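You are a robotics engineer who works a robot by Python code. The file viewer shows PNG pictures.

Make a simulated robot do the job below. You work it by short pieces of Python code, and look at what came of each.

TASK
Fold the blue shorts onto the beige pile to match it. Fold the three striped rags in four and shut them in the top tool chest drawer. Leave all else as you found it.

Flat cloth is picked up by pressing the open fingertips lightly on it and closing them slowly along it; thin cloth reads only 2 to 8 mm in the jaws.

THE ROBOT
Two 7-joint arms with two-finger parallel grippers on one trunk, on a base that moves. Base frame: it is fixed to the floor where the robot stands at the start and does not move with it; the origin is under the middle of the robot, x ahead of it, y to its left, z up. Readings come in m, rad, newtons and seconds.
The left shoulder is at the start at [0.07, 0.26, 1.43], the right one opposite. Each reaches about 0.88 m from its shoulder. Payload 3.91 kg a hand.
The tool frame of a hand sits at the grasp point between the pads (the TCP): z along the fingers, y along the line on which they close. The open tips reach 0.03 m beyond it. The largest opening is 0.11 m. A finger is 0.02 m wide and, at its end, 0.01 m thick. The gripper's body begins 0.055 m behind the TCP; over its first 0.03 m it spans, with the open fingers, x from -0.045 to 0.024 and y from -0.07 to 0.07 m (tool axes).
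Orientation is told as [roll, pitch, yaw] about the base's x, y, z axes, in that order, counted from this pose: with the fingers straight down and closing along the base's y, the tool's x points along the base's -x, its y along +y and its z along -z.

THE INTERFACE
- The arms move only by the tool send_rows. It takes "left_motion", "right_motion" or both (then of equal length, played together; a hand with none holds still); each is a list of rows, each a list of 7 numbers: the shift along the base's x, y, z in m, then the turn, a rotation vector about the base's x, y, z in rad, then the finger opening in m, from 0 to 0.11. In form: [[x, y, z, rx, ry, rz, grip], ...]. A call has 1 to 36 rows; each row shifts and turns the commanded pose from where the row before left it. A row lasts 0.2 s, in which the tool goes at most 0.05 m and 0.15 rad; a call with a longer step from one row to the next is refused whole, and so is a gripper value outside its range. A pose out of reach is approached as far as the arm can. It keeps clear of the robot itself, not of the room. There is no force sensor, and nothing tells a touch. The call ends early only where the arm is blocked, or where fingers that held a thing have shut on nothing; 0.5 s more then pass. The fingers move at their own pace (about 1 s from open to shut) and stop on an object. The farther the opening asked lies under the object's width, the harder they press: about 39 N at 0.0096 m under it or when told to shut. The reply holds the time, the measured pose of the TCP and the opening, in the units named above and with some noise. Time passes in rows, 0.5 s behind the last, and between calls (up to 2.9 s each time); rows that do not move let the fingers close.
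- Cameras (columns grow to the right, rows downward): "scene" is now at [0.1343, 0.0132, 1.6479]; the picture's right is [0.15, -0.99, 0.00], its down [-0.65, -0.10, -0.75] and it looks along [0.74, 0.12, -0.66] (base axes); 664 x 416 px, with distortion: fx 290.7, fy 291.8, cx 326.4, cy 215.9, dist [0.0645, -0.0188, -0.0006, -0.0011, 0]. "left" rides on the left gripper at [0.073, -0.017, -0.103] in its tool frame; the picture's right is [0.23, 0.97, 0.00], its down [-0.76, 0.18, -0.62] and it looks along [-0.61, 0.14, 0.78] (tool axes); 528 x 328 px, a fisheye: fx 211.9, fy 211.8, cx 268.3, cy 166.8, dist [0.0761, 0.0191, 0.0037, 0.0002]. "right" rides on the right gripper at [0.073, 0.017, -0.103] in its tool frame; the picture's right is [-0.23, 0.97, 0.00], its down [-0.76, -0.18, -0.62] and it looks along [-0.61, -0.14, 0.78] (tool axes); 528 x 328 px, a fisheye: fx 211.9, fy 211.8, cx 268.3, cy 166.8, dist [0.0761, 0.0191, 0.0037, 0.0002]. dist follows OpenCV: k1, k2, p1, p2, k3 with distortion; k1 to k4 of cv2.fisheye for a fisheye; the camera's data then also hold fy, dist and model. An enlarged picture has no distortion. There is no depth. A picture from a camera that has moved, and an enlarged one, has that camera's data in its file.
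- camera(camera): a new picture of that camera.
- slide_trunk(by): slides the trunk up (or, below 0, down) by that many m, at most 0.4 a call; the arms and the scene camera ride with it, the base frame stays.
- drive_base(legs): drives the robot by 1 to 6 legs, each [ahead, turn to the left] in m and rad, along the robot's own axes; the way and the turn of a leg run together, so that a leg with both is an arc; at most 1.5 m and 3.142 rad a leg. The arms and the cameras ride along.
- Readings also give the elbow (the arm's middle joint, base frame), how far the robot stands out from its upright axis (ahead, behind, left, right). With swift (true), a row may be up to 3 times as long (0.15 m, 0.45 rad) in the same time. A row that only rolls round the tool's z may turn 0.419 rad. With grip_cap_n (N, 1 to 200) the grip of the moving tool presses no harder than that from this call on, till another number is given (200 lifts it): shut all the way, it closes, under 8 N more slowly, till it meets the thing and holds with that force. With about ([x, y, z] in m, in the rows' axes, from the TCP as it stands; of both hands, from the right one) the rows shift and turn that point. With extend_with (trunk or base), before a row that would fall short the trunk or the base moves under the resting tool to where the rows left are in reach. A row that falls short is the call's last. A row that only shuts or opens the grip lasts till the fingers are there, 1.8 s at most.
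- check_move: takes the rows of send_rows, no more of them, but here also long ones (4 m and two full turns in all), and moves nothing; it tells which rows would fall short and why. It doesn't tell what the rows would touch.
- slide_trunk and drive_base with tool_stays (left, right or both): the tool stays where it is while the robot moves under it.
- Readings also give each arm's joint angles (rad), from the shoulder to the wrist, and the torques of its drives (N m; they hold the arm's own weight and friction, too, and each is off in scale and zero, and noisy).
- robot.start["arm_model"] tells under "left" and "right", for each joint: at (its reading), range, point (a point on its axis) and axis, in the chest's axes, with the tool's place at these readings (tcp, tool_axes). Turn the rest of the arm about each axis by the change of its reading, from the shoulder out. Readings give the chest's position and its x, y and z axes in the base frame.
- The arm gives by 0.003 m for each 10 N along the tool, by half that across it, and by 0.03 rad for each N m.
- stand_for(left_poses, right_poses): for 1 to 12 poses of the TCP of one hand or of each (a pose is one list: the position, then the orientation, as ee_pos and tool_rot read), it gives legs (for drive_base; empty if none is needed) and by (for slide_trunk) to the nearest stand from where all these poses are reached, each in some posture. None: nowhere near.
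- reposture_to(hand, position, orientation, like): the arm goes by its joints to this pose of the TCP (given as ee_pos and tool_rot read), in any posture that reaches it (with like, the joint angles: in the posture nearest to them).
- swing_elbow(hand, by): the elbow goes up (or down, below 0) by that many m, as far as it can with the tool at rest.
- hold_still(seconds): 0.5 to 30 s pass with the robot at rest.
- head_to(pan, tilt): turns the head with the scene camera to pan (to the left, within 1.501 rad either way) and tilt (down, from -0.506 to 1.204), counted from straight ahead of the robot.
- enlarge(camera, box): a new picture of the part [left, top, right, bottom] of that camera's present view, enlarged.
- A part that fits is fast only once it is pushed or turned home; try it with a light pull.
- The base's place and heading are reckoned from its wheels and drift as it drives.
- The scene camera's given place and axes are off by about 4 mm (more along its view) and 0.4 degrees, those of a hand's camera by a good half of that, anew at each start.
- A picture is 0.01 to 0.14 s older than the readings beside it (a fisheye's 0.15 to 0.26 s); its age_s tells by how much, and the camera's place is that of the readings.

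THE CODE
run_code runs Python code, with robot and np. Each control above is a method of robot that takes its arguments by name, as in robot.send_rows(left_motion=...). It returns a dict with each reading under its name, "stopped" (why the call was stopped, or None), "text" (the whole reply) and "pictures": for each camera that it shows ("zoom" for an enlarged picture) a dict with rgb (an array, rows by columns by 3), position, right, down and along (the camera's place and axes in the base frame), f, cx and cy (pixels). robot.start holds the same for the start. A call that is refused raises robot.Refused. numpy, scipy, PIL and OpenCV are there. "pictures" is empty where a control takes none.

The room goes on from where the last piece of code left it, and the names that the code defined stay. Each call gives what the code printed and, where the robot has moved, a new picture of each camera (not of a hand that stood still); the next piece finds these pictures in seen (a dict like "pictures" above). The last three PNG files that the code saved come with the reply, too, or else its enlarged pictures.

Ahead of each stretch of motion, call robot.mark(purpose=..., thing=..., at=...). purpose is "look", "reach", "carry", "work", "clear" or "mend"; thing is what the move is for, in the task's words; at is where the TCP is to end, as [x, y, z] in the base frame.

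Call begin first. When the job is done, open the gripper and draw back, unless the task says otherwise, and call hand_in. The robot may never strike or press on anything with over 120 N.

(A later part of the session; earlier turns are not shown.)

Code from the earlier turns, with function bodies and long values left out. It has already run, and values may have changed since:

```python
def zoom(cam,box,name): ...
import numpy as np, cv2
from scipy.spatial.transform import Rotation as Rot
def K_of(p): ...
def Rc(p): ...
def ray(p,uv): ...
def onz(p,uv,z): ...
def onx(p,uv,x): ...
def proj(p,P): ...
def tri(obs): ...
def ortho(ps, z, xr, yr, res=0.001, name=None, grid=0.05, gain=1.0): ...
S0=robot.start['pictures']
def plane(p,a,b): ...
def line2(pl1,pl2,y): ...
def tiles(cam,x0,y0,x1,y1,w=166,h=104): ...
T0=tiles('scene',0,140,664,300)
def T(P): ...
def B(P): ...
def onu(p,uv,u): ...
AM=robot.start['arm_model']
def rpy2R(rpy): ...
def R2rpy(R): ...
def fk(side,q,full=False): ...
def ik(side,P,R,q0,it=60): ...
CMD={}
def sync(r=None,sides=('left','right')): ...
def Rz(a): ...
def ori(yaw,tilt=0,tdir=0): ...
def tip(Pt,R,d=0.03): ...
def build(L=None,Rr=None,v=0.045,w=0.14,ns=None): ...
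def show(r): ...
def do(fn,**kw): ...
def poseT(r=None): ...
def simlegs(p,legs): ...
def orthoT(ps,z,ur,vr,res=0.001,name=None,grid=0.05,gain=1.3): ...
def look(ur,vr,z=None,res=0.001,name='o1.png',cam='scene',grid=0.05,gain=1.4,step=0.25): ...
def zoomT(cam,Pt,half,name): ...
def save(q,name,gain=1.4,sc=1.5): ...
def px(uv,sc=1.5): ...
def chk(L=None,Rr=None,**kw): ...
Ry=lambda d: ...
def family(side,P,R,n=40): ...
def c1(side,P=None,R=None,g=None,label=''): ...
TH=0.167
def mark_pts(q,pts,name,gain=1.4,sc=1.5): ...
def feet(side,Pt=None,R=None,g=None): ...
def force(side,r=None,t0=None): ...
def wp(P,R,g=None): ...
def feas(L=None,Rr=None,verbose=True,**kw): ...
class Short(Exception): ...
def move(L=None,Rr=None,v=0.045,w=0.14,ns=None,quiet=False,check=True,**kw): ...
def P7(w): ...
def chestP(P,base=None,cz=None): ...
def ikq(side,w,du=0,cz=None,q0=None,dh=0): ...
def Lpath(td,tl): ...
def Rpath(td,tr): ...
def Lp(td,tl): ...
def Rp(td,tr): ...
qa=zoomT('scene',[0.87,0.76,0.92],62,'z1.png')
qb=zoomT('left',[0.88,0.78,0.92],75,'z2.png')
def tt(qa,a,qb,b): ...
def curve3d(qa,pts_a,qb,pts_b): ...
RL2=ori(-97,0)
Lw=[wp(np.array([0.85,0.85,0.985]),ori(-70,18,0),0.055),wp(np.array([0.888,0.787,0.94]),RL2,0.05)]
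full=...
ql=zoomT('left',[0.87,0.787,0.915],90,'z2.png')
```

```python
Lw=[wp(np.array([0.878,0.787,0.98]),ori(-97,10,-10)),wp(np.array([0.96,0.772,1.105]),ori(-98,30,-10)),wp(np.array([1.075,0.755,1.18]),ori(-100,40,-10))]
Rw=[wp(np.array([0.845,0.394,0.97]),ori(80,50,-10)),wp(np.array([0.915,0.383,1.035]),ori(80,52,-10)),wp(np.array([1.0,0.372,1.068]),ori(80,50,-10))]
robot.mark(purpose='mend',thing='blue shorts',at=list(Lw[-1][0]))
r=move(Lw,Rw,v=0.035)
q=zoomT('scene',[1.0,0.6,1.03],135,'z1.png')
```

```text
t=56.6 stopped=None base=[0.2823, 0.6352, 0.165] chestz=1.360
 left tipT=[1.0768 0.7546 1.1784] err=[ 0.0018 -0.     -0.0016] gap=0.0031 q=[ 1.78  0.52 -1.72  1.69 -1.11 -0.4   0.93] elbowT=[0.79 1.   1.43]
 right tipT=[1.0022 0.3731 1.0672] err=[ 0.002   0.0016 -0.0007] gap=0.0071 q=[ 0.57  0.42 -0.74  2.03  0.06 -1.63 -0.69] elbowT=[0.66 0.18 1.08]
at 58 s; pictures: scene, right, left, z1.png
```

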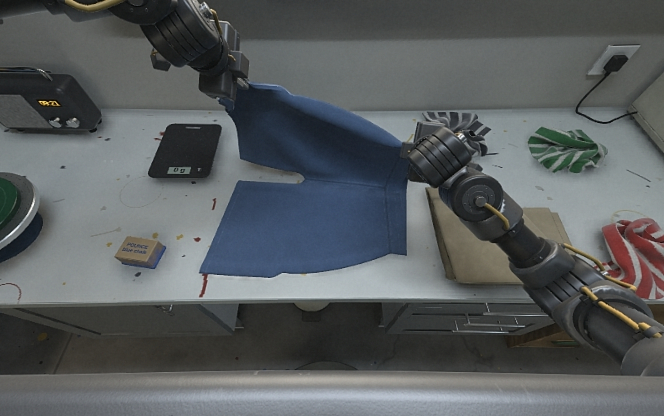

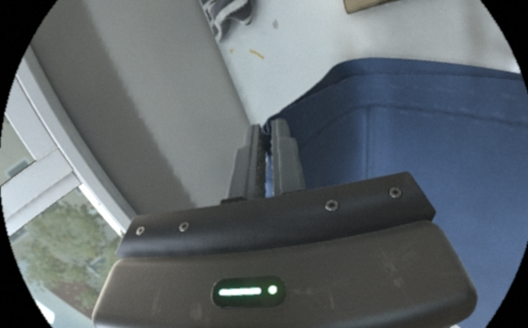

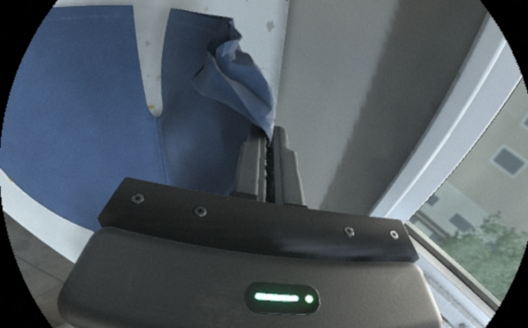

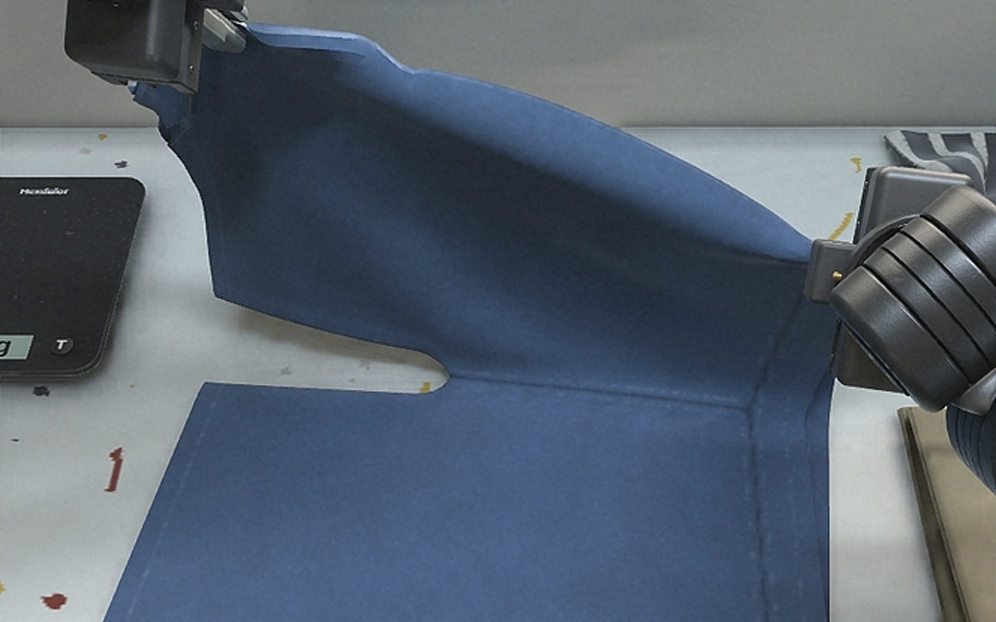

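```python
def Lp(t,td): return [wp(np.array([0.953,0.778,1.159]),ori(-100,t[0],td)),wp(np.array([0.862,0.794,1.082]),ori(-100,t[1],td)),wp(np.array([0.807,0.803,0.992]),ori(-100,t[2],td)),wp(np.array([0.790,0.806,0.945]),ori(-100,t[3],td))]
Rw=[wp(np.array([0.931,0.384,1.055]),ori(80,58,-10)),wp(np.array([0.875,0.393,1.011]),ori(80,62,-10)),wp(np.array([0.841,0.398,0.96]),ori(80,58,-10)),wp(np.array([0.828,0.399,0.932]),ori(80,50,-10))]
opts=[(t,td) for t in ((55,62,60,52),(50,55,55,50),(45,45,45,45)) for td in (-10,-20,0)]
ok=[o for o in opts if feas(Lp(*o),Rw,verbose=1,v=0.035)]
print(ok)
Lw=Lp(*ok[0])
robot.mark(purpose='work',thing='blue shorts',at=list(Lw[-1][0]))
r=move(Lw,Rw,v=0.035)
ps,raw=look((0.64,1.2),(0.25,1.0),z=0.91,res=0.0008,name='o1.png')
```

```text
13 rows; left hand would fall short: row 7 (row 7: joint 3 at its end (1 is at the shoulder); short by 0.029 m and 0.035 rad; another posture of the arm reaches the last pose; with extend_with the robot looks for a place from which the rows are in reach)
13 rows; left hand would fall short: row 6, 7, 8, 9, 10, 11 (row 6: joint 3, 5 at its end (1 is at the shoulder); short by 0.022 m and 0.035 rad; another posture of the arm reaches the last pose; with extend_with the robot looks for a place from which the rows are in reach)
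14 rows; left hand would fall short: row 8, 9 (row 8: joint 3, 4 at its end (1 is at the shoulder); short by 0.032 m and 0.017 rad; another posture of the arm reaches the last pose; with extend_with the robot looks for a place from which the rows are in reach)
14 rows; left hand would fall short: row 7, 8, 9, 10, 11, 12 (row 7: joint 3, 4, 5 at its end (1 is at the shoulder); short by 0.022 m and 0.017 rad; another posture of the arm reaches the last pose; with extend_with the robot looks for a place from which the rows are in reach)
14 rows; left hand would fall short: row 9, 11 (row 9: joint 3, 4 at its end (1 is at the shoulder); short by 0.009 m and 0.0 rad; another posture of the arm reaches the last pose; with extend_with the robot looks for a place from which the rows are in reach)
14 rows; left hand would fall short: row 8, 9, 10, 11, 12, 13, 14 (row 8: joint 3, 4 at its end (1 is at the shoulder); short by 0.008 m and 0.0 rad; another posture of the arm reaches the last pose; with extend_with the robot looks for a place from which the rows are in reach)
[((55, 62, 60, 52), -20), ((50, 55, 55, 50), -20), ((45, 45, 45, 45), -20)]
t=62.0 stopped=None base=[0.2823, 0.6352, 0.165] chestz=1.360
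 left tipT=[0.79   0.8061 0.9438] err=[-0.0001  0.0001 -0.0014] gap=0.0031 q=[ 0.06  0.95 -1.1   2.34  0.51 -0.88 -0.85] elbowT=[0.48 1.13 1.12]
 right tipT=[0.8292 0.4005 0.9315] err=[ 0.001   0.0016 -0.0004] gap=0.0071 q=[ 0.81  0.6  -1.65  2.2  -0.5  -1.76  0.68] elbowT=[0.69 0.13 1.13]
at 62 s; pictures: scene, right, left, o1.png
```

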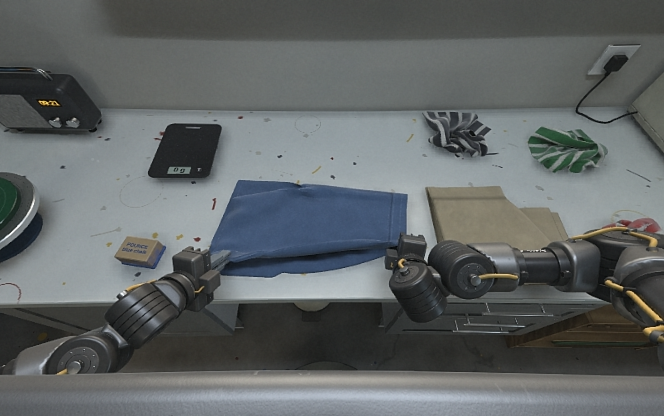

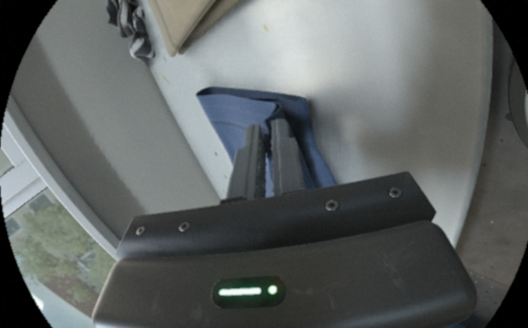

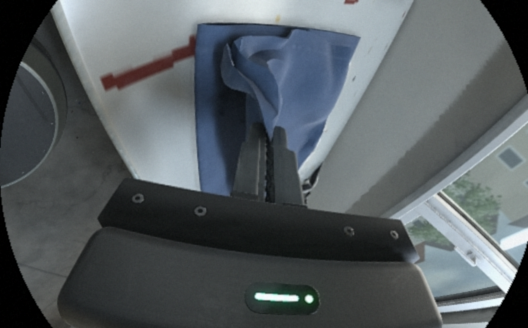

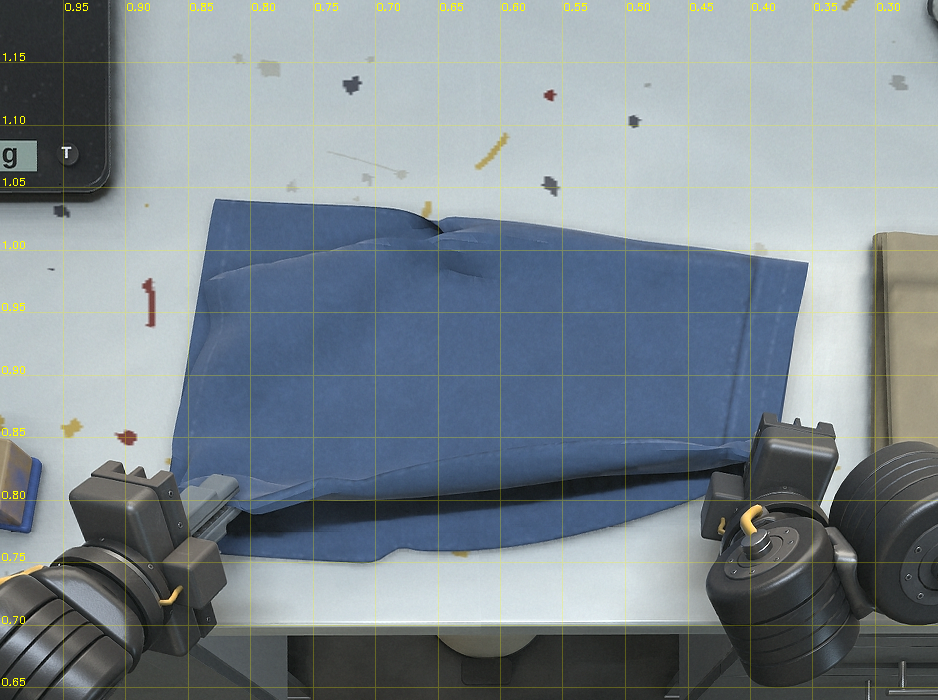

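```python
robot.mark(purpose='clear',thing='blue shorts',at=list(B([0.77,0.87,1.0])))
Lw=[wp(np.array([0.786,0.807,0.936]),ori(-100,52,-20),0.03),wp(np.array([0.755,0.82,0.965]),ori(-100,50,-20),0.04),wp(np.array([0.78,0.93,1.02]),ori(-110,35,-25),0.06)]
Rw=[wp(np.array([0.825,0.399,0.931]),ori(80,50,-10),0.03),wp(np.array([0.795,0.40,0.958]),ori(80,48,-10),0.04),wp(np.array([0.80,0.34,1.01]),ori(60,30,0),0.06)]
r=move(Lw,Rw,v=0.035,ns=[3,0,0])
ps,raw=look((0.64,1.2),(0.25,1.0),z=0.908,res=0.0008,name='o1.png')
qa=zoomT('scene',[0.9,0.76,0.92],75,'z1.png')
qb=zoomT('left',[0.9,0.78,0.91],90,'z2.png')
```

```text
9 rows; right hand would fall short: row 9 (row 9: the arm would meet the robot's body; short by 0.02 m and 0.122 rad; another posture of the arm reaches the last pose; with extend_with the robot looks for a place from which the rows are in reach)
Traceback (most recent call last):
  File "code37", line 5, in <module>
    r=move(Lw,Rw,v=0.035,ns=[3,0,0])
  File "code23", line 11, in move
    if check and not feas(L,Rr,v=v,w=w,ns=ns): raise Short()
                                               ^^^^^^^^^^^^^
Short
at 62 s; pictures: scene
```

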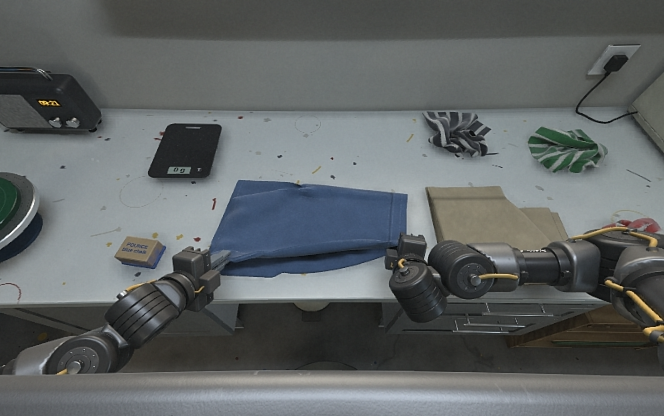

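```python
Rw=[wp(np.array([0.825,0.399,0.931]),ori(80,50,-10),0.03),wp(np.array([0.795,0.40,0.958]),ori(80,48,-10),0.04),wp(np.array([0.80,0.39,1.0]),ori(80,40,0),0.06)]
r=move(Lw,Rw,v=0.035,ns=[3,0,0])
ps,raw=look((0.64,1.2),(0.25,1.0),z=0.908,res=0.0008,name='o1.png')
qa=zoomT('scene',[0.9,0.76,0.92],75,'z1.png')
qb=zoomT('left',[0.9,0.78,0.91],90,'z2.png')
```

```text
t=65.3 stopped=None base=[0.2824, 0.6352, 0.165] chestz=1.361
 left tipT=[0.7806 0.9293 1.0185] err=[ 0.0007 -0.0006 -0.0015] gap=0.0601 q=[ 0.78  1.44 -1.21  2.44 -0.7  -0.6   0.27] elbowT=[0.51 1.21 1.31]
 right tipT=[0.802  0.3913 0.9995] err=[ 0.0018  0.0017 -0.0005] gap=0.0605 q=[ 0.62  0.74 -1.4   2.47  0.21 -1.73 -0.16] elbowT=[0.63 0.09 1.12]
at 65 s; pictures: scene, right, left, o1.png, z1.png, z2.png
```

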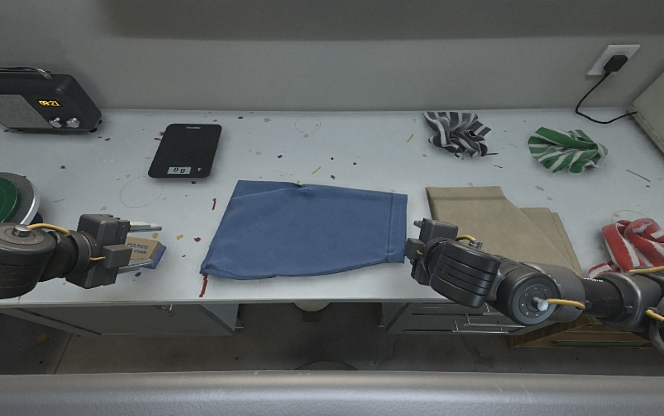

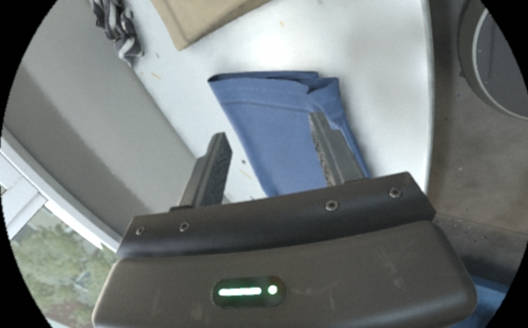

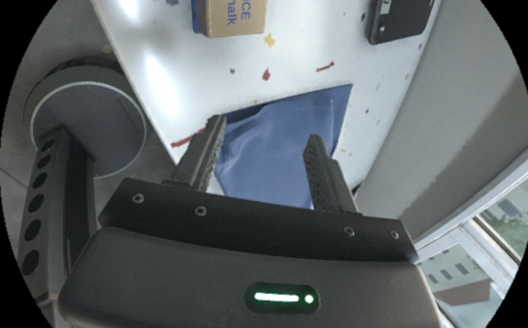

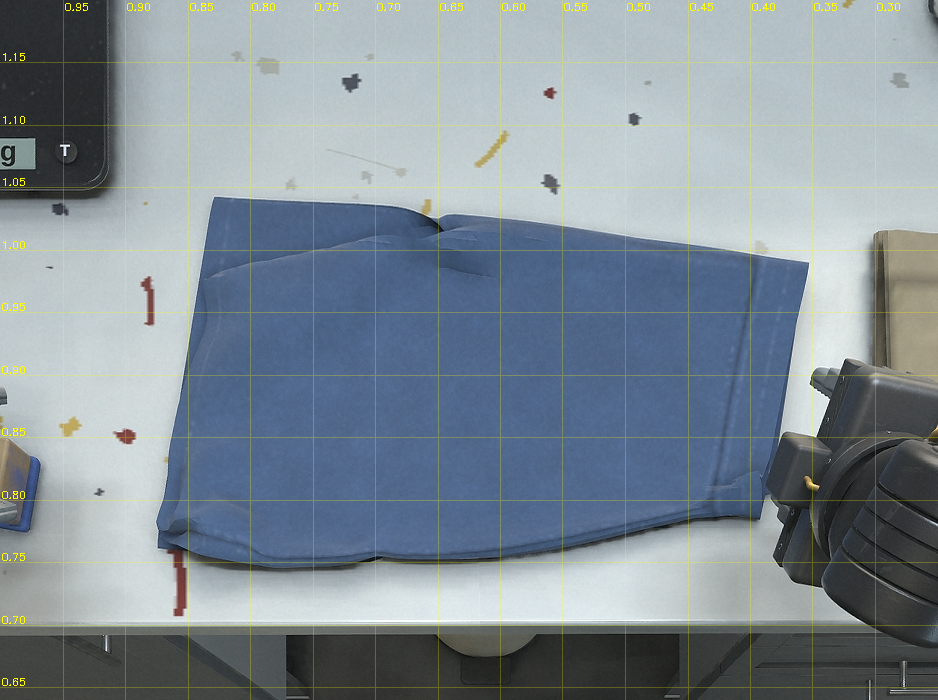

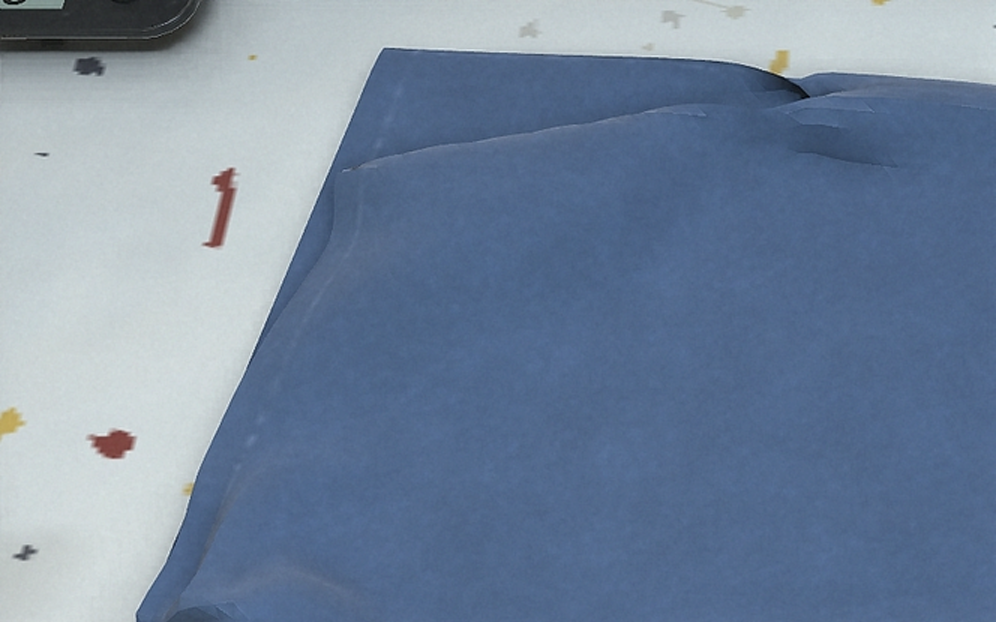

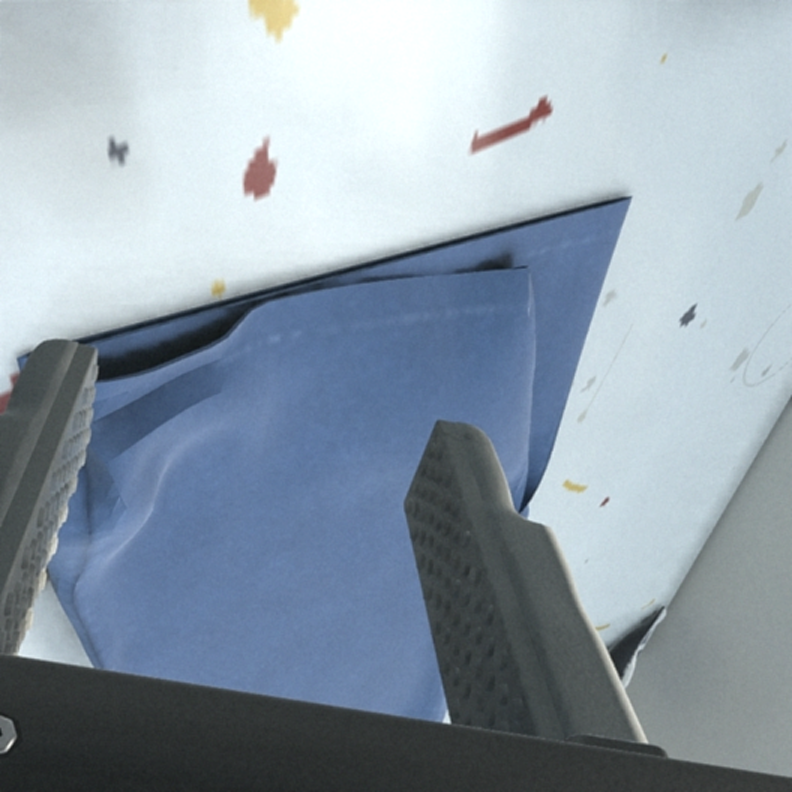

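```python
qa=zoomT('scene',[0.9,0.16,0.92],85,'z1.png')
qb=zoomT('right',[0.96,0.24,0.92],70,'z2.png')
s1=S0['scene']
```

```text
at 65 s; pictures: z1.png, z2.png
```

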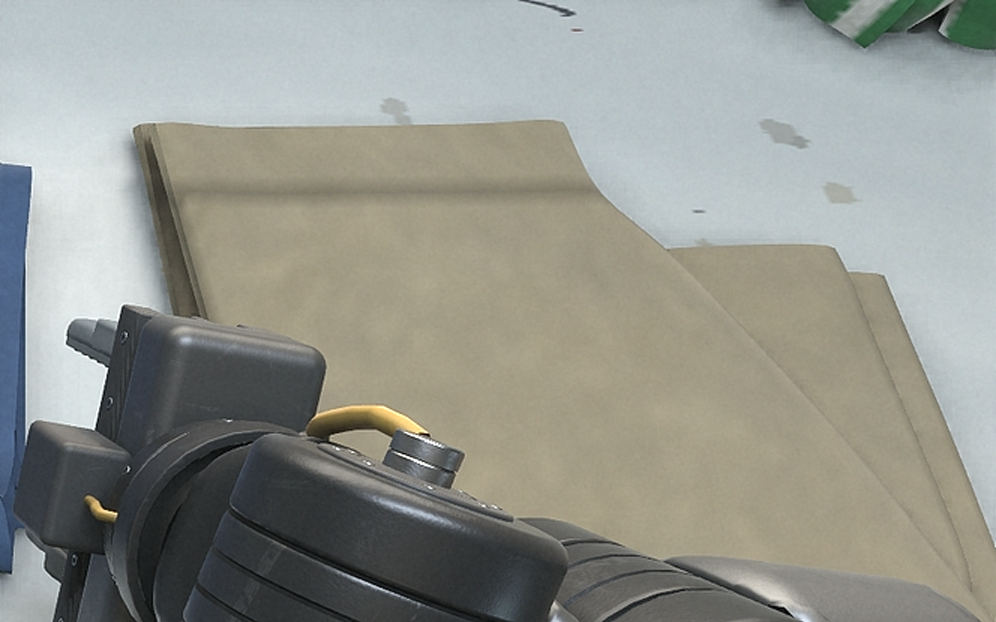

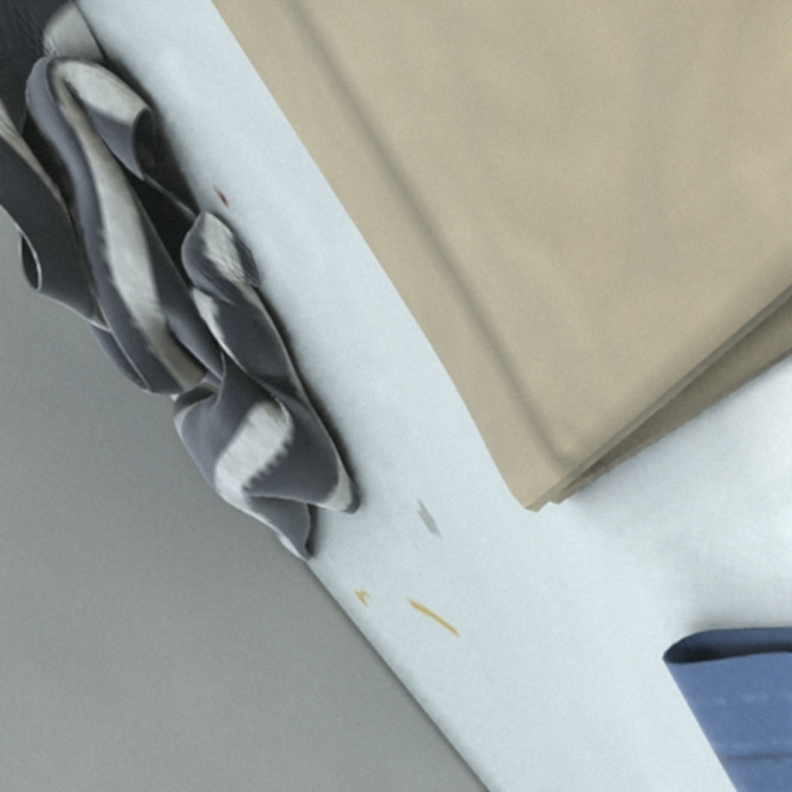

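```python
tt(qa,(157,124),qb,(530,509)); tt(qa,(136,128),qb,(556,503)); tt(qa,(31,166),qb,(664,657))
qc=robot.enlarge(camera='right',box=[40,0,260,90])['pictures']['zoom']; save(qc,'z2.png')
# first picture: align with the present frame through paint marks
TH_now=TH
A=orthoT([S0['scene']]+T0,0.900,(0.66,1.36),(-0.35,0.45),res=0.001,name='o1.png')
ps,raw=look((0.66,1.36),(-0.35,0.45),z=0.900,res=0.001,name='o2.png')
```

```text
[0.9944 0.3036 0.9312] miss 0.0080
[1.0056 0.3056 0.9147] miss 0.0061
[0.9751 0.3615 0.9256] miss 0.0052
at 65 s; pictures: z2.png, o1.png, o2.png
```

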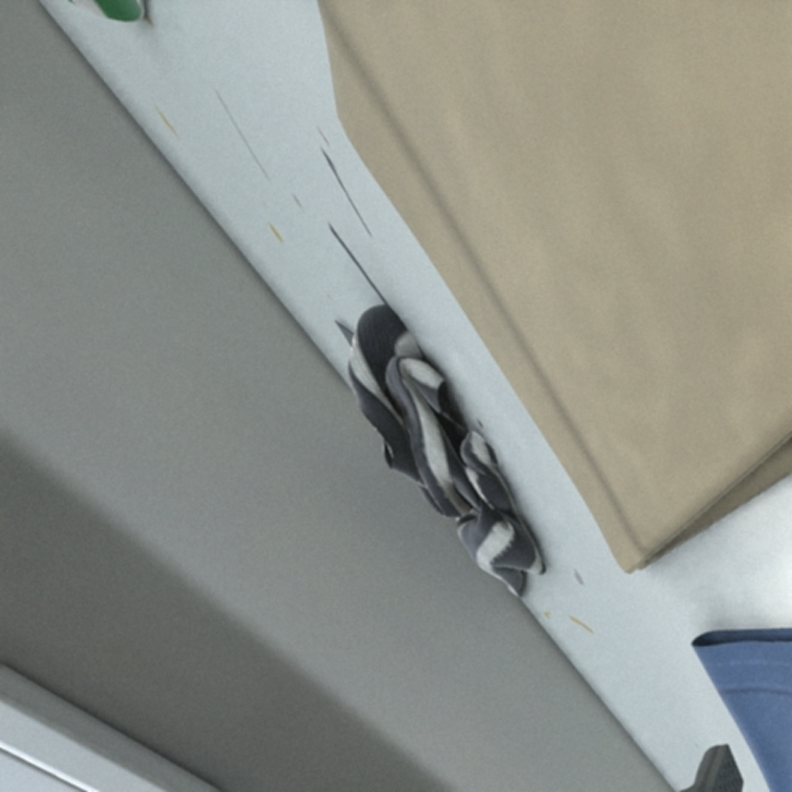

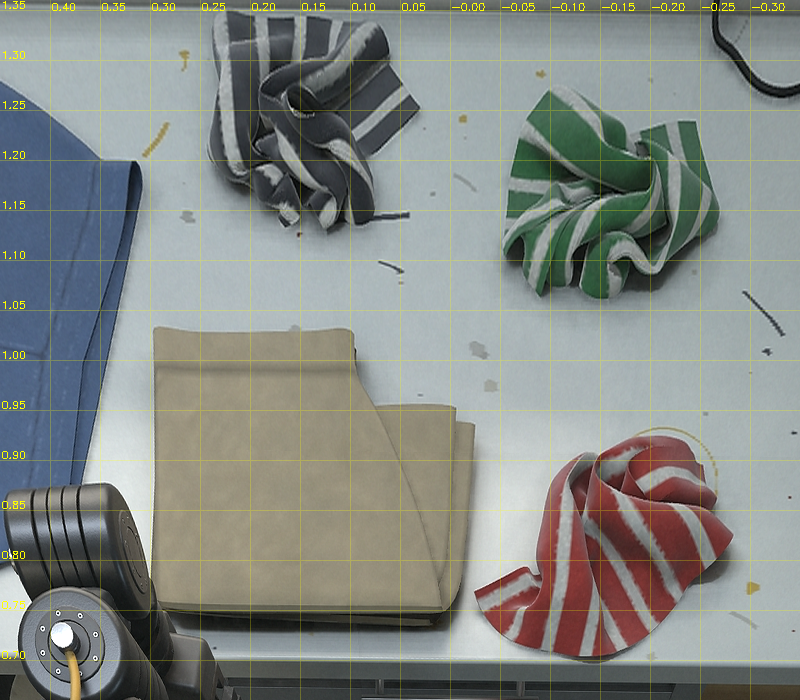

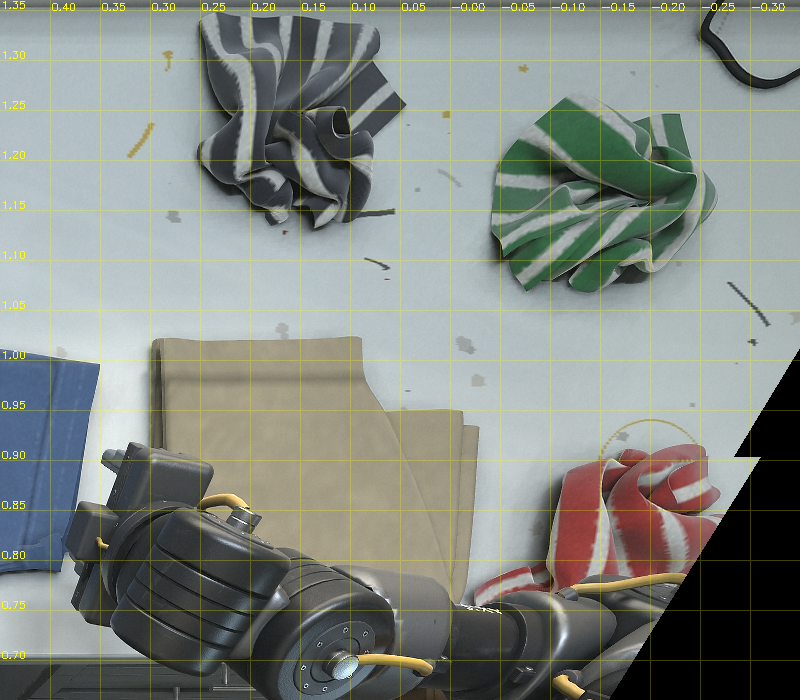

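```python
robot.mark(purpose='reach',thing='blue shorts',at=list(B([0.995,0.637,0.935])))
do('slide_trunk',by=0.065)
Fp=np.array([0.995,0.637,0.905]); Np=np.array([0.778,0.667,0.905])
sep=np.linalg.norm(Fp-Np)
def pair(c,ang,tilt,yl,g=None,s=sep):
    # ang: heading of the line from right to left hand (deg); lean toward ang-90
    d=np.array([np.cos(np.radians(ang)),np.sin(np.radians(ang)),0]); c=np.array(c,float)
    return wp(c+d*s/2,ori(ang+yl,tilt,ang-90),g),wp(c-d*s/2,ori(ang,tilt,ang-90),g)
c0=(Fp+Np)/2
for yl in (-180,0):
    seq=[pair(c0+[0,0,0.04],-8,0,yl,0.07),pair(c0,-8,0,yl,0.07),pair(c0+[0,0,0.08],-5,5,yl,0.0),pair(c0+[0.01,-0.01,0.19],20,20,yl),pair([0.93,0.61,1.2],55,38,yl),pair([0.96,0.58,1.22],90,48,yl)]
    pre=(wp(np.array([0.93,0.80,1.03]),ori(-145 if yl else -55,15,-40),0.07),wp(np.array([0.79,0.55,1.02]),ori(35,18,20),0.07))
    seq=[pre]+seq
    print(yl); feas([s[0] for s in seq],[s[1] for s in seq],verbose=2,v=0.05,w=0.149)
```

```text
t=66.7 stopped=None base=[0.2823, 0.6352, 0.165] chestz=1.425
 left tipT=[0.7807 0.9299 1.0833] err=[0. 0. 0.] gap=0.0601 q=[ 0.81  1.45 -1.25  2.44 -0.69 -0.6   0.27] elbowT=[0.52 1.21 1.38]
 right tipT=[0.8013 0.3915 1.064 ] err=[0. 0. 0.] gap=0.0605 q=[ 0.62  0.74 -1.4   2.47  0.21 -1.74 -0.16] elbowT=[0.63 0.09 1.18]
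-180
30 rows; right hand would fall short: row 2, 3, 4, 5, 6, 7, 8, 9, 10, 11, 12, 13, 17, 18, 19, 20, 21, 22, 23, 24, 25 (row 2: the arm would meet the robot's body; short by 0.021 m and 0.122 rad; another posture of the arm reaches the last pose; with extend_with the robot looks for a place from which the rows are in reach)
0
30 rows; left hand would fall short: row 22, 23, 24, 25, 26, 27, 28, 29, 30 (row 22: joint 5, 7 at its end (1 is at the shoulder); short by 0.01 m and 0.07 rad; another posture of the arm reaches the last pose; with extend_with the robot looks for a place from which the rows are in reach)
right hand would fall short: row 2, 3, 4, 5, 6, 7, 8, 9, 10, 11, 12, 13, 17, 18, 19, 20, 21, 22, 23, 24, 25 (row 2: the arm would meet the robot's body; short by 0.021 m and 0.122 rad; another posture of the arm reaches the last pose; with extend_with the robot looks for a place from which the rows are in reach)
at 67 s; pictures: scene, right, left
```

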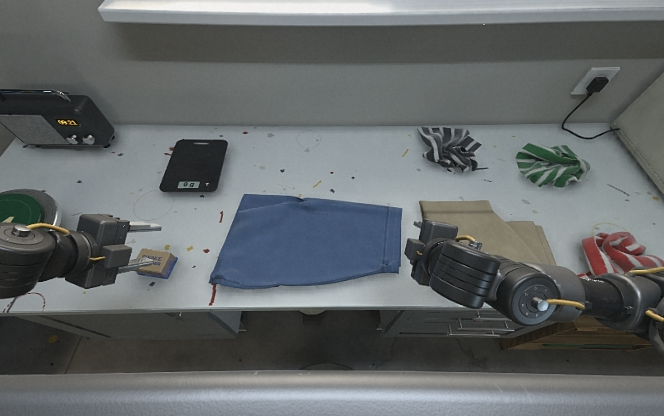

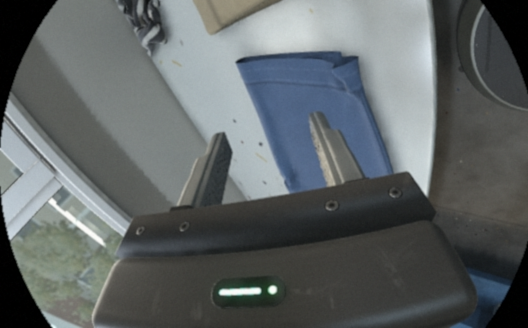

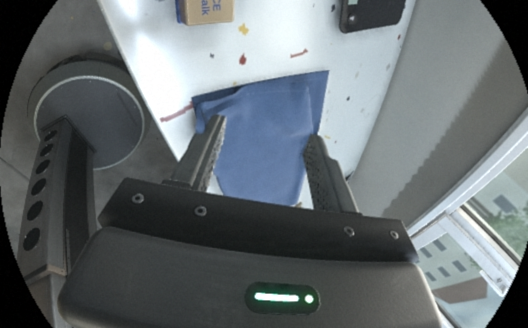

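```python
np.set_printoptions(precision=2,suppress=True,linewidth=170)
def fam(side,w,base=None,cz=None,n=40,k=8):
    p,M=chestP(w[0],base,cz); out=[]; rg=np.array(AM[side]['range']); rs=np.random.RandomState(1)
    for i in range(n):
        q0=rs.uniform(rg[:,0],rg[:,1])*0.8; q0[3]=1.6
        q,e,er=ik(side,p,M@w[1],q0,45)
        if e<0.002 and er<0.01: out.append(np.r_[q,fk(side,q,True)[2][3]])
    out=np.array(out)
    if not len(out): return out
    out=out[np.argsort(out[:,9])]
    return out[np.linspace(0,len(out)-1,min(k,len(out))).astype(int)]
print(fam('right',pair(c0+[0,0,0.04],-8,0,-180)[1],k=12))
print(fam('right',pair([0.96,0.58,1.22],90,48,-180)[1],k=12))
```

```text
[[ 0.3  -0.27 -0.85  1.52  0.15 -1.92  0.87  0.2  -0.14 -0.34]
 [ 0.31 -0.26 -0.88  1.52  0.24 -1.92  0.82  0.2  -0.14 -0.34]
 [ 0.33 -0.25 -0.93  1.51  0.35 -1.93  0.76  0.2  -0.14 -0.33]
 [ 0.24 -0.35 -0.62  1.51 -0.39 -1.93  1.19  0.18 -0.11 -0.33]
 [ 0.36 -0.24 -0.99  1.5   0.5  -1.94  0.67  0.21 -0.14 -0.33]
 [ 0.37 -0.24 -1.01  1.49  0.56 -1.94  0.63  0.22 -0.15 -0.33]
 [ 0.4  -0.23 -1.08  1.47  0.71 -1.96  0.54  0.23 -0.15 -0.33]
 [ 0.46 -0.23 -1.17  1.44  0.94 -1.99  0.4   0.24 -0.15 -0.32]
 [ 1.41 -0.32 -2.09  1.41 -1.08 -0.08 -2.83  0.41 -0.12 -0.07]
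 [ 1.42 -0.32 -2.11  1.41 -1.07 -0.07 -2.82  0.41 -0.11 -0.07]
 [ 1.43 -0.33 -2.13  1.42 -1.04 -0.05 -2.8   0.41 -0.11 -0.06]
 [ 1.46 -0.35 -2.17  1.42 -1.   -0.03 -2.78  0.41 -0.11 -0.06]]
[[ 0.52 -0.12 -0.29  2.17 -0.58 -1.95 -0.79  0.28 -0.21 -0.31]
 [ 0.5  -0.22 -0.17  2.17 -0.76 -1.95 -0.76  0.27 -0.17 -0.31]
 [ 0.71  0.21 -0.78  2.17  0.16 -1.93 -0.92  0.33 -0.32 -0.27]
 [ 0.8   0.29 -0.95  2.17  0.38 -1.94 -0.96  0.35 -0.34 -0.25]
 [ 0.94  0.35 -1.17  2.17  0.65 -1.95 -1.    0.37 -0.36 -0.21]
 [ 1.1   0.39 -1.42  2.16  0.94 -1.97 -1.05  0.39 -0.38 -0.16]
 [ 2.03  0.1  -2.15  2.15 -1.25 -0.64  2.05  0.42 -0.27  0.15]
 [ 2.04  0.1  -2.15  2.15 -1.24 -0.64  2.05  0.42 -0.27  0.16]
 [ 2.04  0.1  -2.16  2.15 -1.24 -0.64  2.05  0.42 -0.27  0.16]
 [ 2.04  0.1  -2.16  2.15 -1.24 -0.64  2.05  0.42 -0.27  0.16]
 [ 2.04  0.1  -2.16  2.15 -1.24 -0.64  2.05  0.42 -0.27  0.16]
 [ 2.05  0.09 -2.18  2.15 -1.22 -0.64  2.05  0.41 -0.27  0.16]]
at 67 s; pictures: none, as the robot has not moved
```

```python
def lean(R,deg):
    # turn about the tool's closing axis; positive moves the wrist to the camera's side
    return R@Rot.from_rotvec([0,np.radians(deg),0]).as_matrix()
print(T(lean(ori(0),20)[:,2]))
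def pair(c,ang,tilt,g=None,s=sep,ll=0,lr=0,yl=-180):
    d=np.array([np.cos(np.radians(ang)),np.sin(np.radians(ang)),0]); c=np.array(c,float)
    return wp(c+d*s/2,lean(ori(ang+yl,tilt,ang-90),-ll),g),wp(c-d*s/2,lean(ori(ang,tilt,ang-90),-lr),g)
def rep(L,Rr,**kw):
    rows,cur=build(L,Rr,**kw)
    r=robot.check_move(**{k+'_motion':x[:36] for k,x in rows.items()})
    return r['text']
print(T(pair(c0,-8,0,lr=20)[1][1][:,2]))
for lr in (10,18,26):
  for pt,pd in ((30,20),(35,45),(25,60)):
    seq=[pair(c0+[0,0,0.04],-8,0,0.07,lr=lr),pair(c0,-8,0,0.07,lr=lr),pair(c0+[0,0,0.08],-5,5,0.0,lr=lr),pair(c0+[0.03,-0.01,0.19],20,20,lr=lr),pair([0.96,0.59,1.2],55,38,lr=lr),pair([0.98,0.58,1.22],90,48,lr=lr)]
    pre=(wp(np.array([0.93,0.80,1.03]),ori(-145,15,-40),0.07),wp(np.array([0.81,0.52,1.0]),ori(40,pt,pd),0.07))
    seq=[pre]+seq
    print(lr,pt,pd,rep([s[0] for s in seq],[s[1] for s in seq],v=0.05,w=0.149)[:230])
```

```text
[-0.34  0.   -0.94]
[ 0.34 -0.05 -0.94]
10 30 20 right hand would fall short: row 14, 16, 17, 18, 19, 20, 21, 22, 23, 24, 25 (row 14: the arm would meet the robot's body; short by 0.039 m and 0.0 rad; another posture of the arm reaches the last pose; with extend_with the robot l
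10 35 45 right hand would fall short: row 15, 16, 17, 18, 19, 20, 21, 22, 23, 24, 25, 26 (row 15: the arm would meet the robot's body; short by 0.039 m and 0.0 rad; another posture of the arm reaches the last pose; with extend_with the rob
10 25 60 right hand would fall short: row 3, 4, 5, 6, 7, 8, 9, 10, 11, 12, 13, 17, 18, 19, 20, 21, 22, 23, 24, 25 (row 3: the arm would meet the robot's body; short by 0.019 m and 0.14 rad; another posture of the arm reaches the last pose;
18 30 20 right hand would fall short: row 16, 17, 18, 19, 20, 21, 22, 23, 24 (row 16: joint 6 at its end (1 is at the shoulder); short by 0.02 m and 0.087 rad; another posture of the arm reaches the last pose; with extend_with the robot lo
18 35 45 right hand would fall short: row 15, 17, 18, 19, 20, 21, 22, 23, 24, 25, 26 (row 15: the arm would meet the robot's body; short by 0.01 m and 0.0 rad; another posture of the arm reaches the last pose; with extend_with the robot lo
18 25 60 right hand would fall short: row 3, 4, 5, 6, 7, 8, 9, 10, 11, 12, 13, 17, 18, 19, 20, 21, 22, 23, 24, 25 (row 3: the arm would meet the robot's body; short by 0.019 m and 0.14 rad; another posture of the arm reaches the last pose;
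26 30 20 right hand would fall short: row 16, 17, 18, 19, 20, 21, 29 (row 16: joint 6 at its end (1 is at the shoulder); short by 0.007 m and 0.035 rad; another posture of the arm reaches the last pose; with extend_with the robot looks for
26 35 45 right hand would fall short: row 17, 18, 19, 20, 21, 22 (row 17: joint 6 at its end (1 is at the shoulder); short by 0.007 m and 0.035 rad; another posture of the arm reaches the last pose; with extend_with the robot looks for a p
26 25 60 right hand would fall short: row 3, 4, 5, 6, 7, 10, 11, 12, 13, 15, 16, 17, 18, 19, 20, 21, 22, 23, 24, 25, 26, 27, 28, 29, 30 (row 3: the arm would meet the robot's body; short by 0.019 m and 0.14 rad; another posture of the arm
at 67 s; pictures: scene
```

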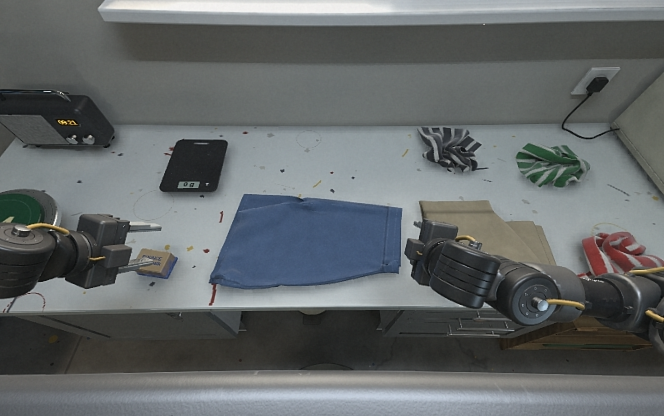

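```python
import itertools
res=[]
def mk(lr,a1,t1,a2,t2,dl,du):
    seq=[pair(c0+[0,0,0.04],-8,0,0.07,lr=lr),pair(c0,-8,0,0.07,lr=lr),pair(c0+[0.01,0,0.07],a1,t1,0.0,lr=lr+dl/2),pair(c0+[du,-0.015,0.18],a2,t2,lr=lr+dl),pair([0.91+du,0.60,1.18],62,44,lr=lr+dl/2),pair([0.92+du,0.58,1.22],90,50,lr=lr)]
    pre=(wp(np.array([0.93,0.80,1.03]),ori(-145,15,-40),0.07),wp(np.array([0.81,0.52,1.0]),ori(40,30,20),0.07))
    return [pre]+seq
for o in itertools.product((18,24),(0,),(5,15),(25,40),(25,38),(0,12,22),(0.05,0.09)):
    seq=mk(*o); t=rep([s[0] for s in seq],[s[1] for s in seq],v=0.05,w=0.149)
    if 'short' not in t: res.append(o)
print(res)
```

```text
[(18, 0, 5, 25, 25, 22, 0.09), (18, 0, 5, 25, 38, 22, 0.09), (18, 0, 5, 40, 25, 22, 0.09), (18, 0, 5, 40, 38, 22, 0.09), (18, 0, 15, 25, 25, 22, 0.09), (18, 0, 15, 40, 25, 22, 0.09), (18, 0, 15, 40, 38, 22, 0.09), (24, 0, 5, 25, 25, 22, 0.05), (24, 0, 5, 25, 25, 22, 0.09), (24, 0, 5, 25, 38, 22, 0.09), (24, 0, 5, 40, 25, 12, 0.09), (24, 0, 5, 40, 25, 22, 0.05), (24, 0, 5, 40, 25, 22, 0.09), (24, 0, 5, 40, 38, 12, 0.09), (24, 0, 5, 40, 38, 22, 0.05), (24, 0, 5, 40, 38, 22, 0.09), (24, 0, 15, 25, 25, 22, 0.05), (24, 0, 15, 25, 25, 22, 0.09), (24, 0, 15, 25, 38, 22, 0.09), (24, 0, 15, 40, 25, 22, 0.05), (24, 0, 15, 40, 25, 22, 0.09), (24, 0, 15, 40, 38, 12, 0.09), (24, 0, 15, 40, 38, 22, 0.05), (24, 0, 15, 40, 38, 22, 0.09)]
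at 67 s; pictures: scene
```

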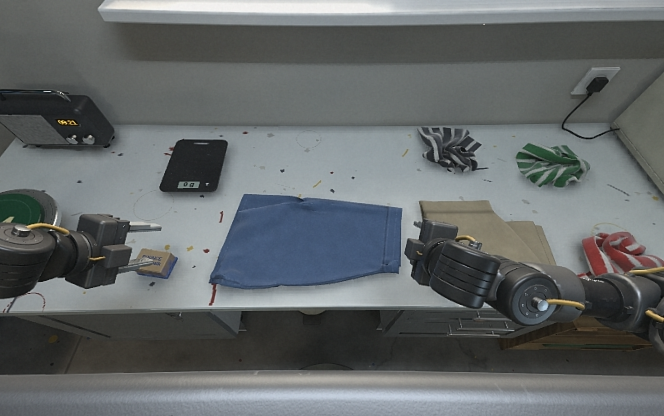

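```python
np.set_printoptions(precision=4,suppress=True,linewidth=170)
LR=24
seq=mk(LR,0,5,40,25,12,0.09)[:1]+[pair(c0+[0,0,0.03],-8,0,0.075,lr=LR)]
robot.mark(purpose='reach',thing='blue shorts',at=list(pair(c0,-8,0,lr=LR)[0][0]))
r=move([s[0] for s in seq],[s[1] for s in seq],v=0.05,w=0.149)
ql=zoomT('left',Fp,120,None); mark_pts(ql,feet('left',Fp+[0,0,0.003]),'z1.png')
qr=zoomT('right',Np,120,None); mark_pts(qr,feet('right',Np+[0,0,0.003]),'z2.png')
```

```text
t=70.2 stopped=None base=[0.2823, 0.6352, 0.165] chestz=1.425
 left tipT=[0.9951 0.6363 0.9352] err=[ 0.0001 -0.0003  0.0002] gap=0.0741 q=[ 1.29 -0.15 -1.88  0.54 -1.19  0.08 -0.96] elbowT=[0.81 0.75 1.32]
 right tipT=[0.7787 0.6672 0.9351] err=[0.0006 0.     0.0001] gap=0.0753 q=[ 0.56 -0.1  -1.58  1.59  0.71 -1.79  1.  ] elbowT=[0.65 0.39 1.11]
at 70 s; pictures: scene, right, left, z1.png, z2.png
```

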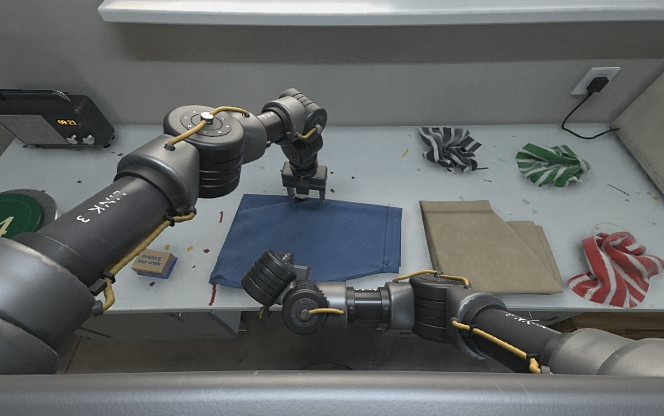

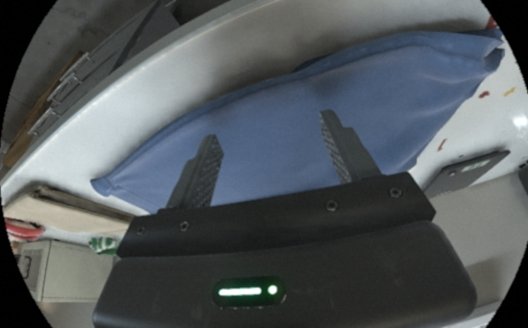

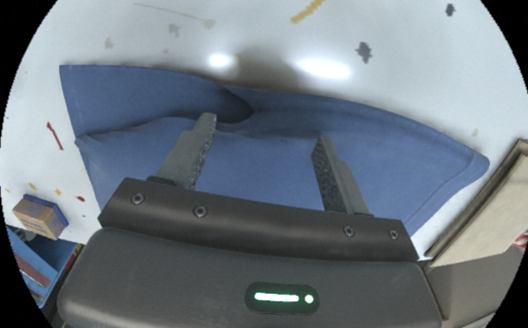

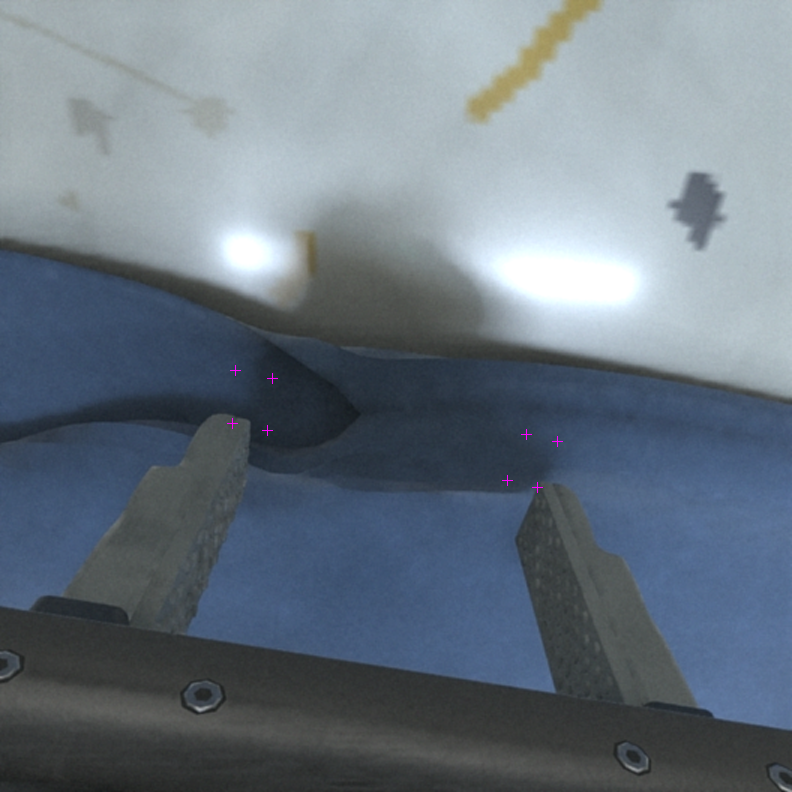

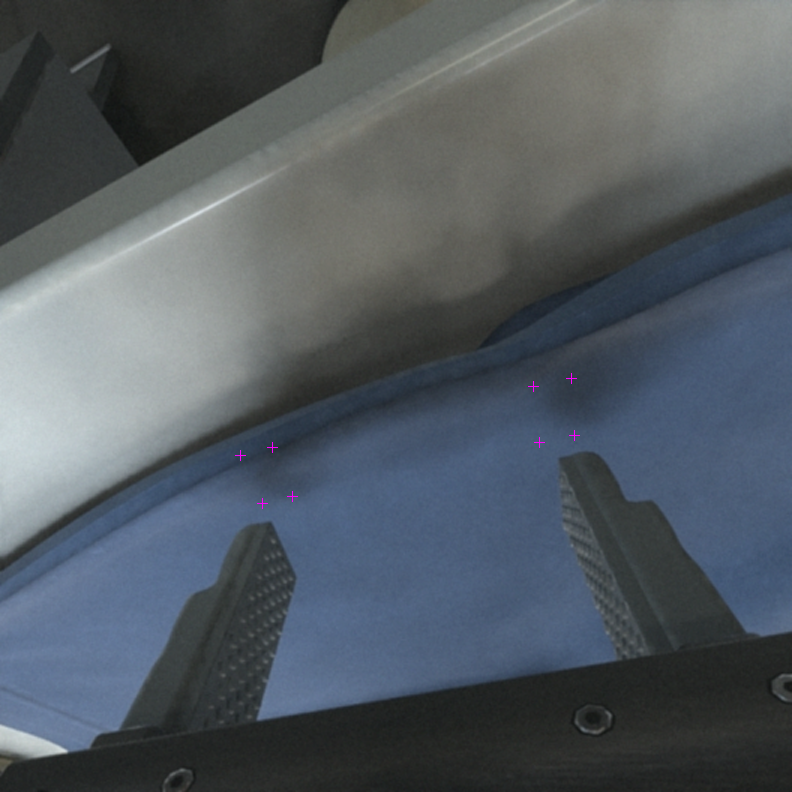

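```python
Fp=np.array([0.982,0.638,0.905]); Np=np.array([0.790,0.665,0.905]); sep=np.linalg.norm(Fp-Np); c0=(Fp+Np)/2
RLc=CMD['left'][1].copy(); RRc=CMD['right'][1].copy()
def at(P,z): return np.array([P[0],P[1],z])
r=move([wp(at(Fp,0.922),RLc),wp(at(Fp,0.9005),RLc)],[wp(at(Np,0.922),RRc),wp(at(Np,0.9035),RRc)],v=[0.02,0.008])
robot.mark(purpose='work',thing='blue shorts',at=list(CMD['left'][0]))
r=move([wp(at(Fp,0.9005),RLc,0.0),None],[wp(at(Np,0.9035),RRc,0.0),None],ns=[10,1])
ql=zoomT('left',Fp,110,'z1.png'); qr=zoomT('right',Np,110,'z2.png')
```

```text
t=71.4 stopped=None base=[0.2824, 0.6352, 0.165] chestz=1.425
 left tipT=[0.9819 0.6374 0.9043] err=[-0.0002 -0.0006  0.0038] gap=0.0741 q=[ 1.23 -0.16 -1.9   0.52 -1.14  0.06 -0.97] elbowT=[0.8  0.75 1.29]
 right tipT=[0.7905 0.665  0.9079] err=[ 0.0003 -0.      0.0043] gap=0.0753 q=[ 0.5  -0.1  -1.51  1.49  0.69 -1.68  0.95] elbowT=[0.63 0.39 1.1 ]
t=75.7 stopped=None base=[0.2823, 0.6352, 0.165] chestz=1.425
 left tipT=[0.9815 0.6357 0.9065] err=[-0.0003 -0.0022  0.006 ] gap=0.0096 q=[ 1.24 -0.15 -1.89  0.53 -1.14  0.06 -0.96] elbowT=[0.8  0.75 1.3 ]
 right tipT=[0.7892 0.6665 0.908 ] err=[-0.0011  0.001   0.0045] gap=0.0099 q=[ 0.49 -0.1  -1.5   1.5   0.69 -1.67  0.94] elbowT=[0.63 0.39 1.1 ]
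at 76 s; pictures: scene, right, left, z1.png, z2.png
```

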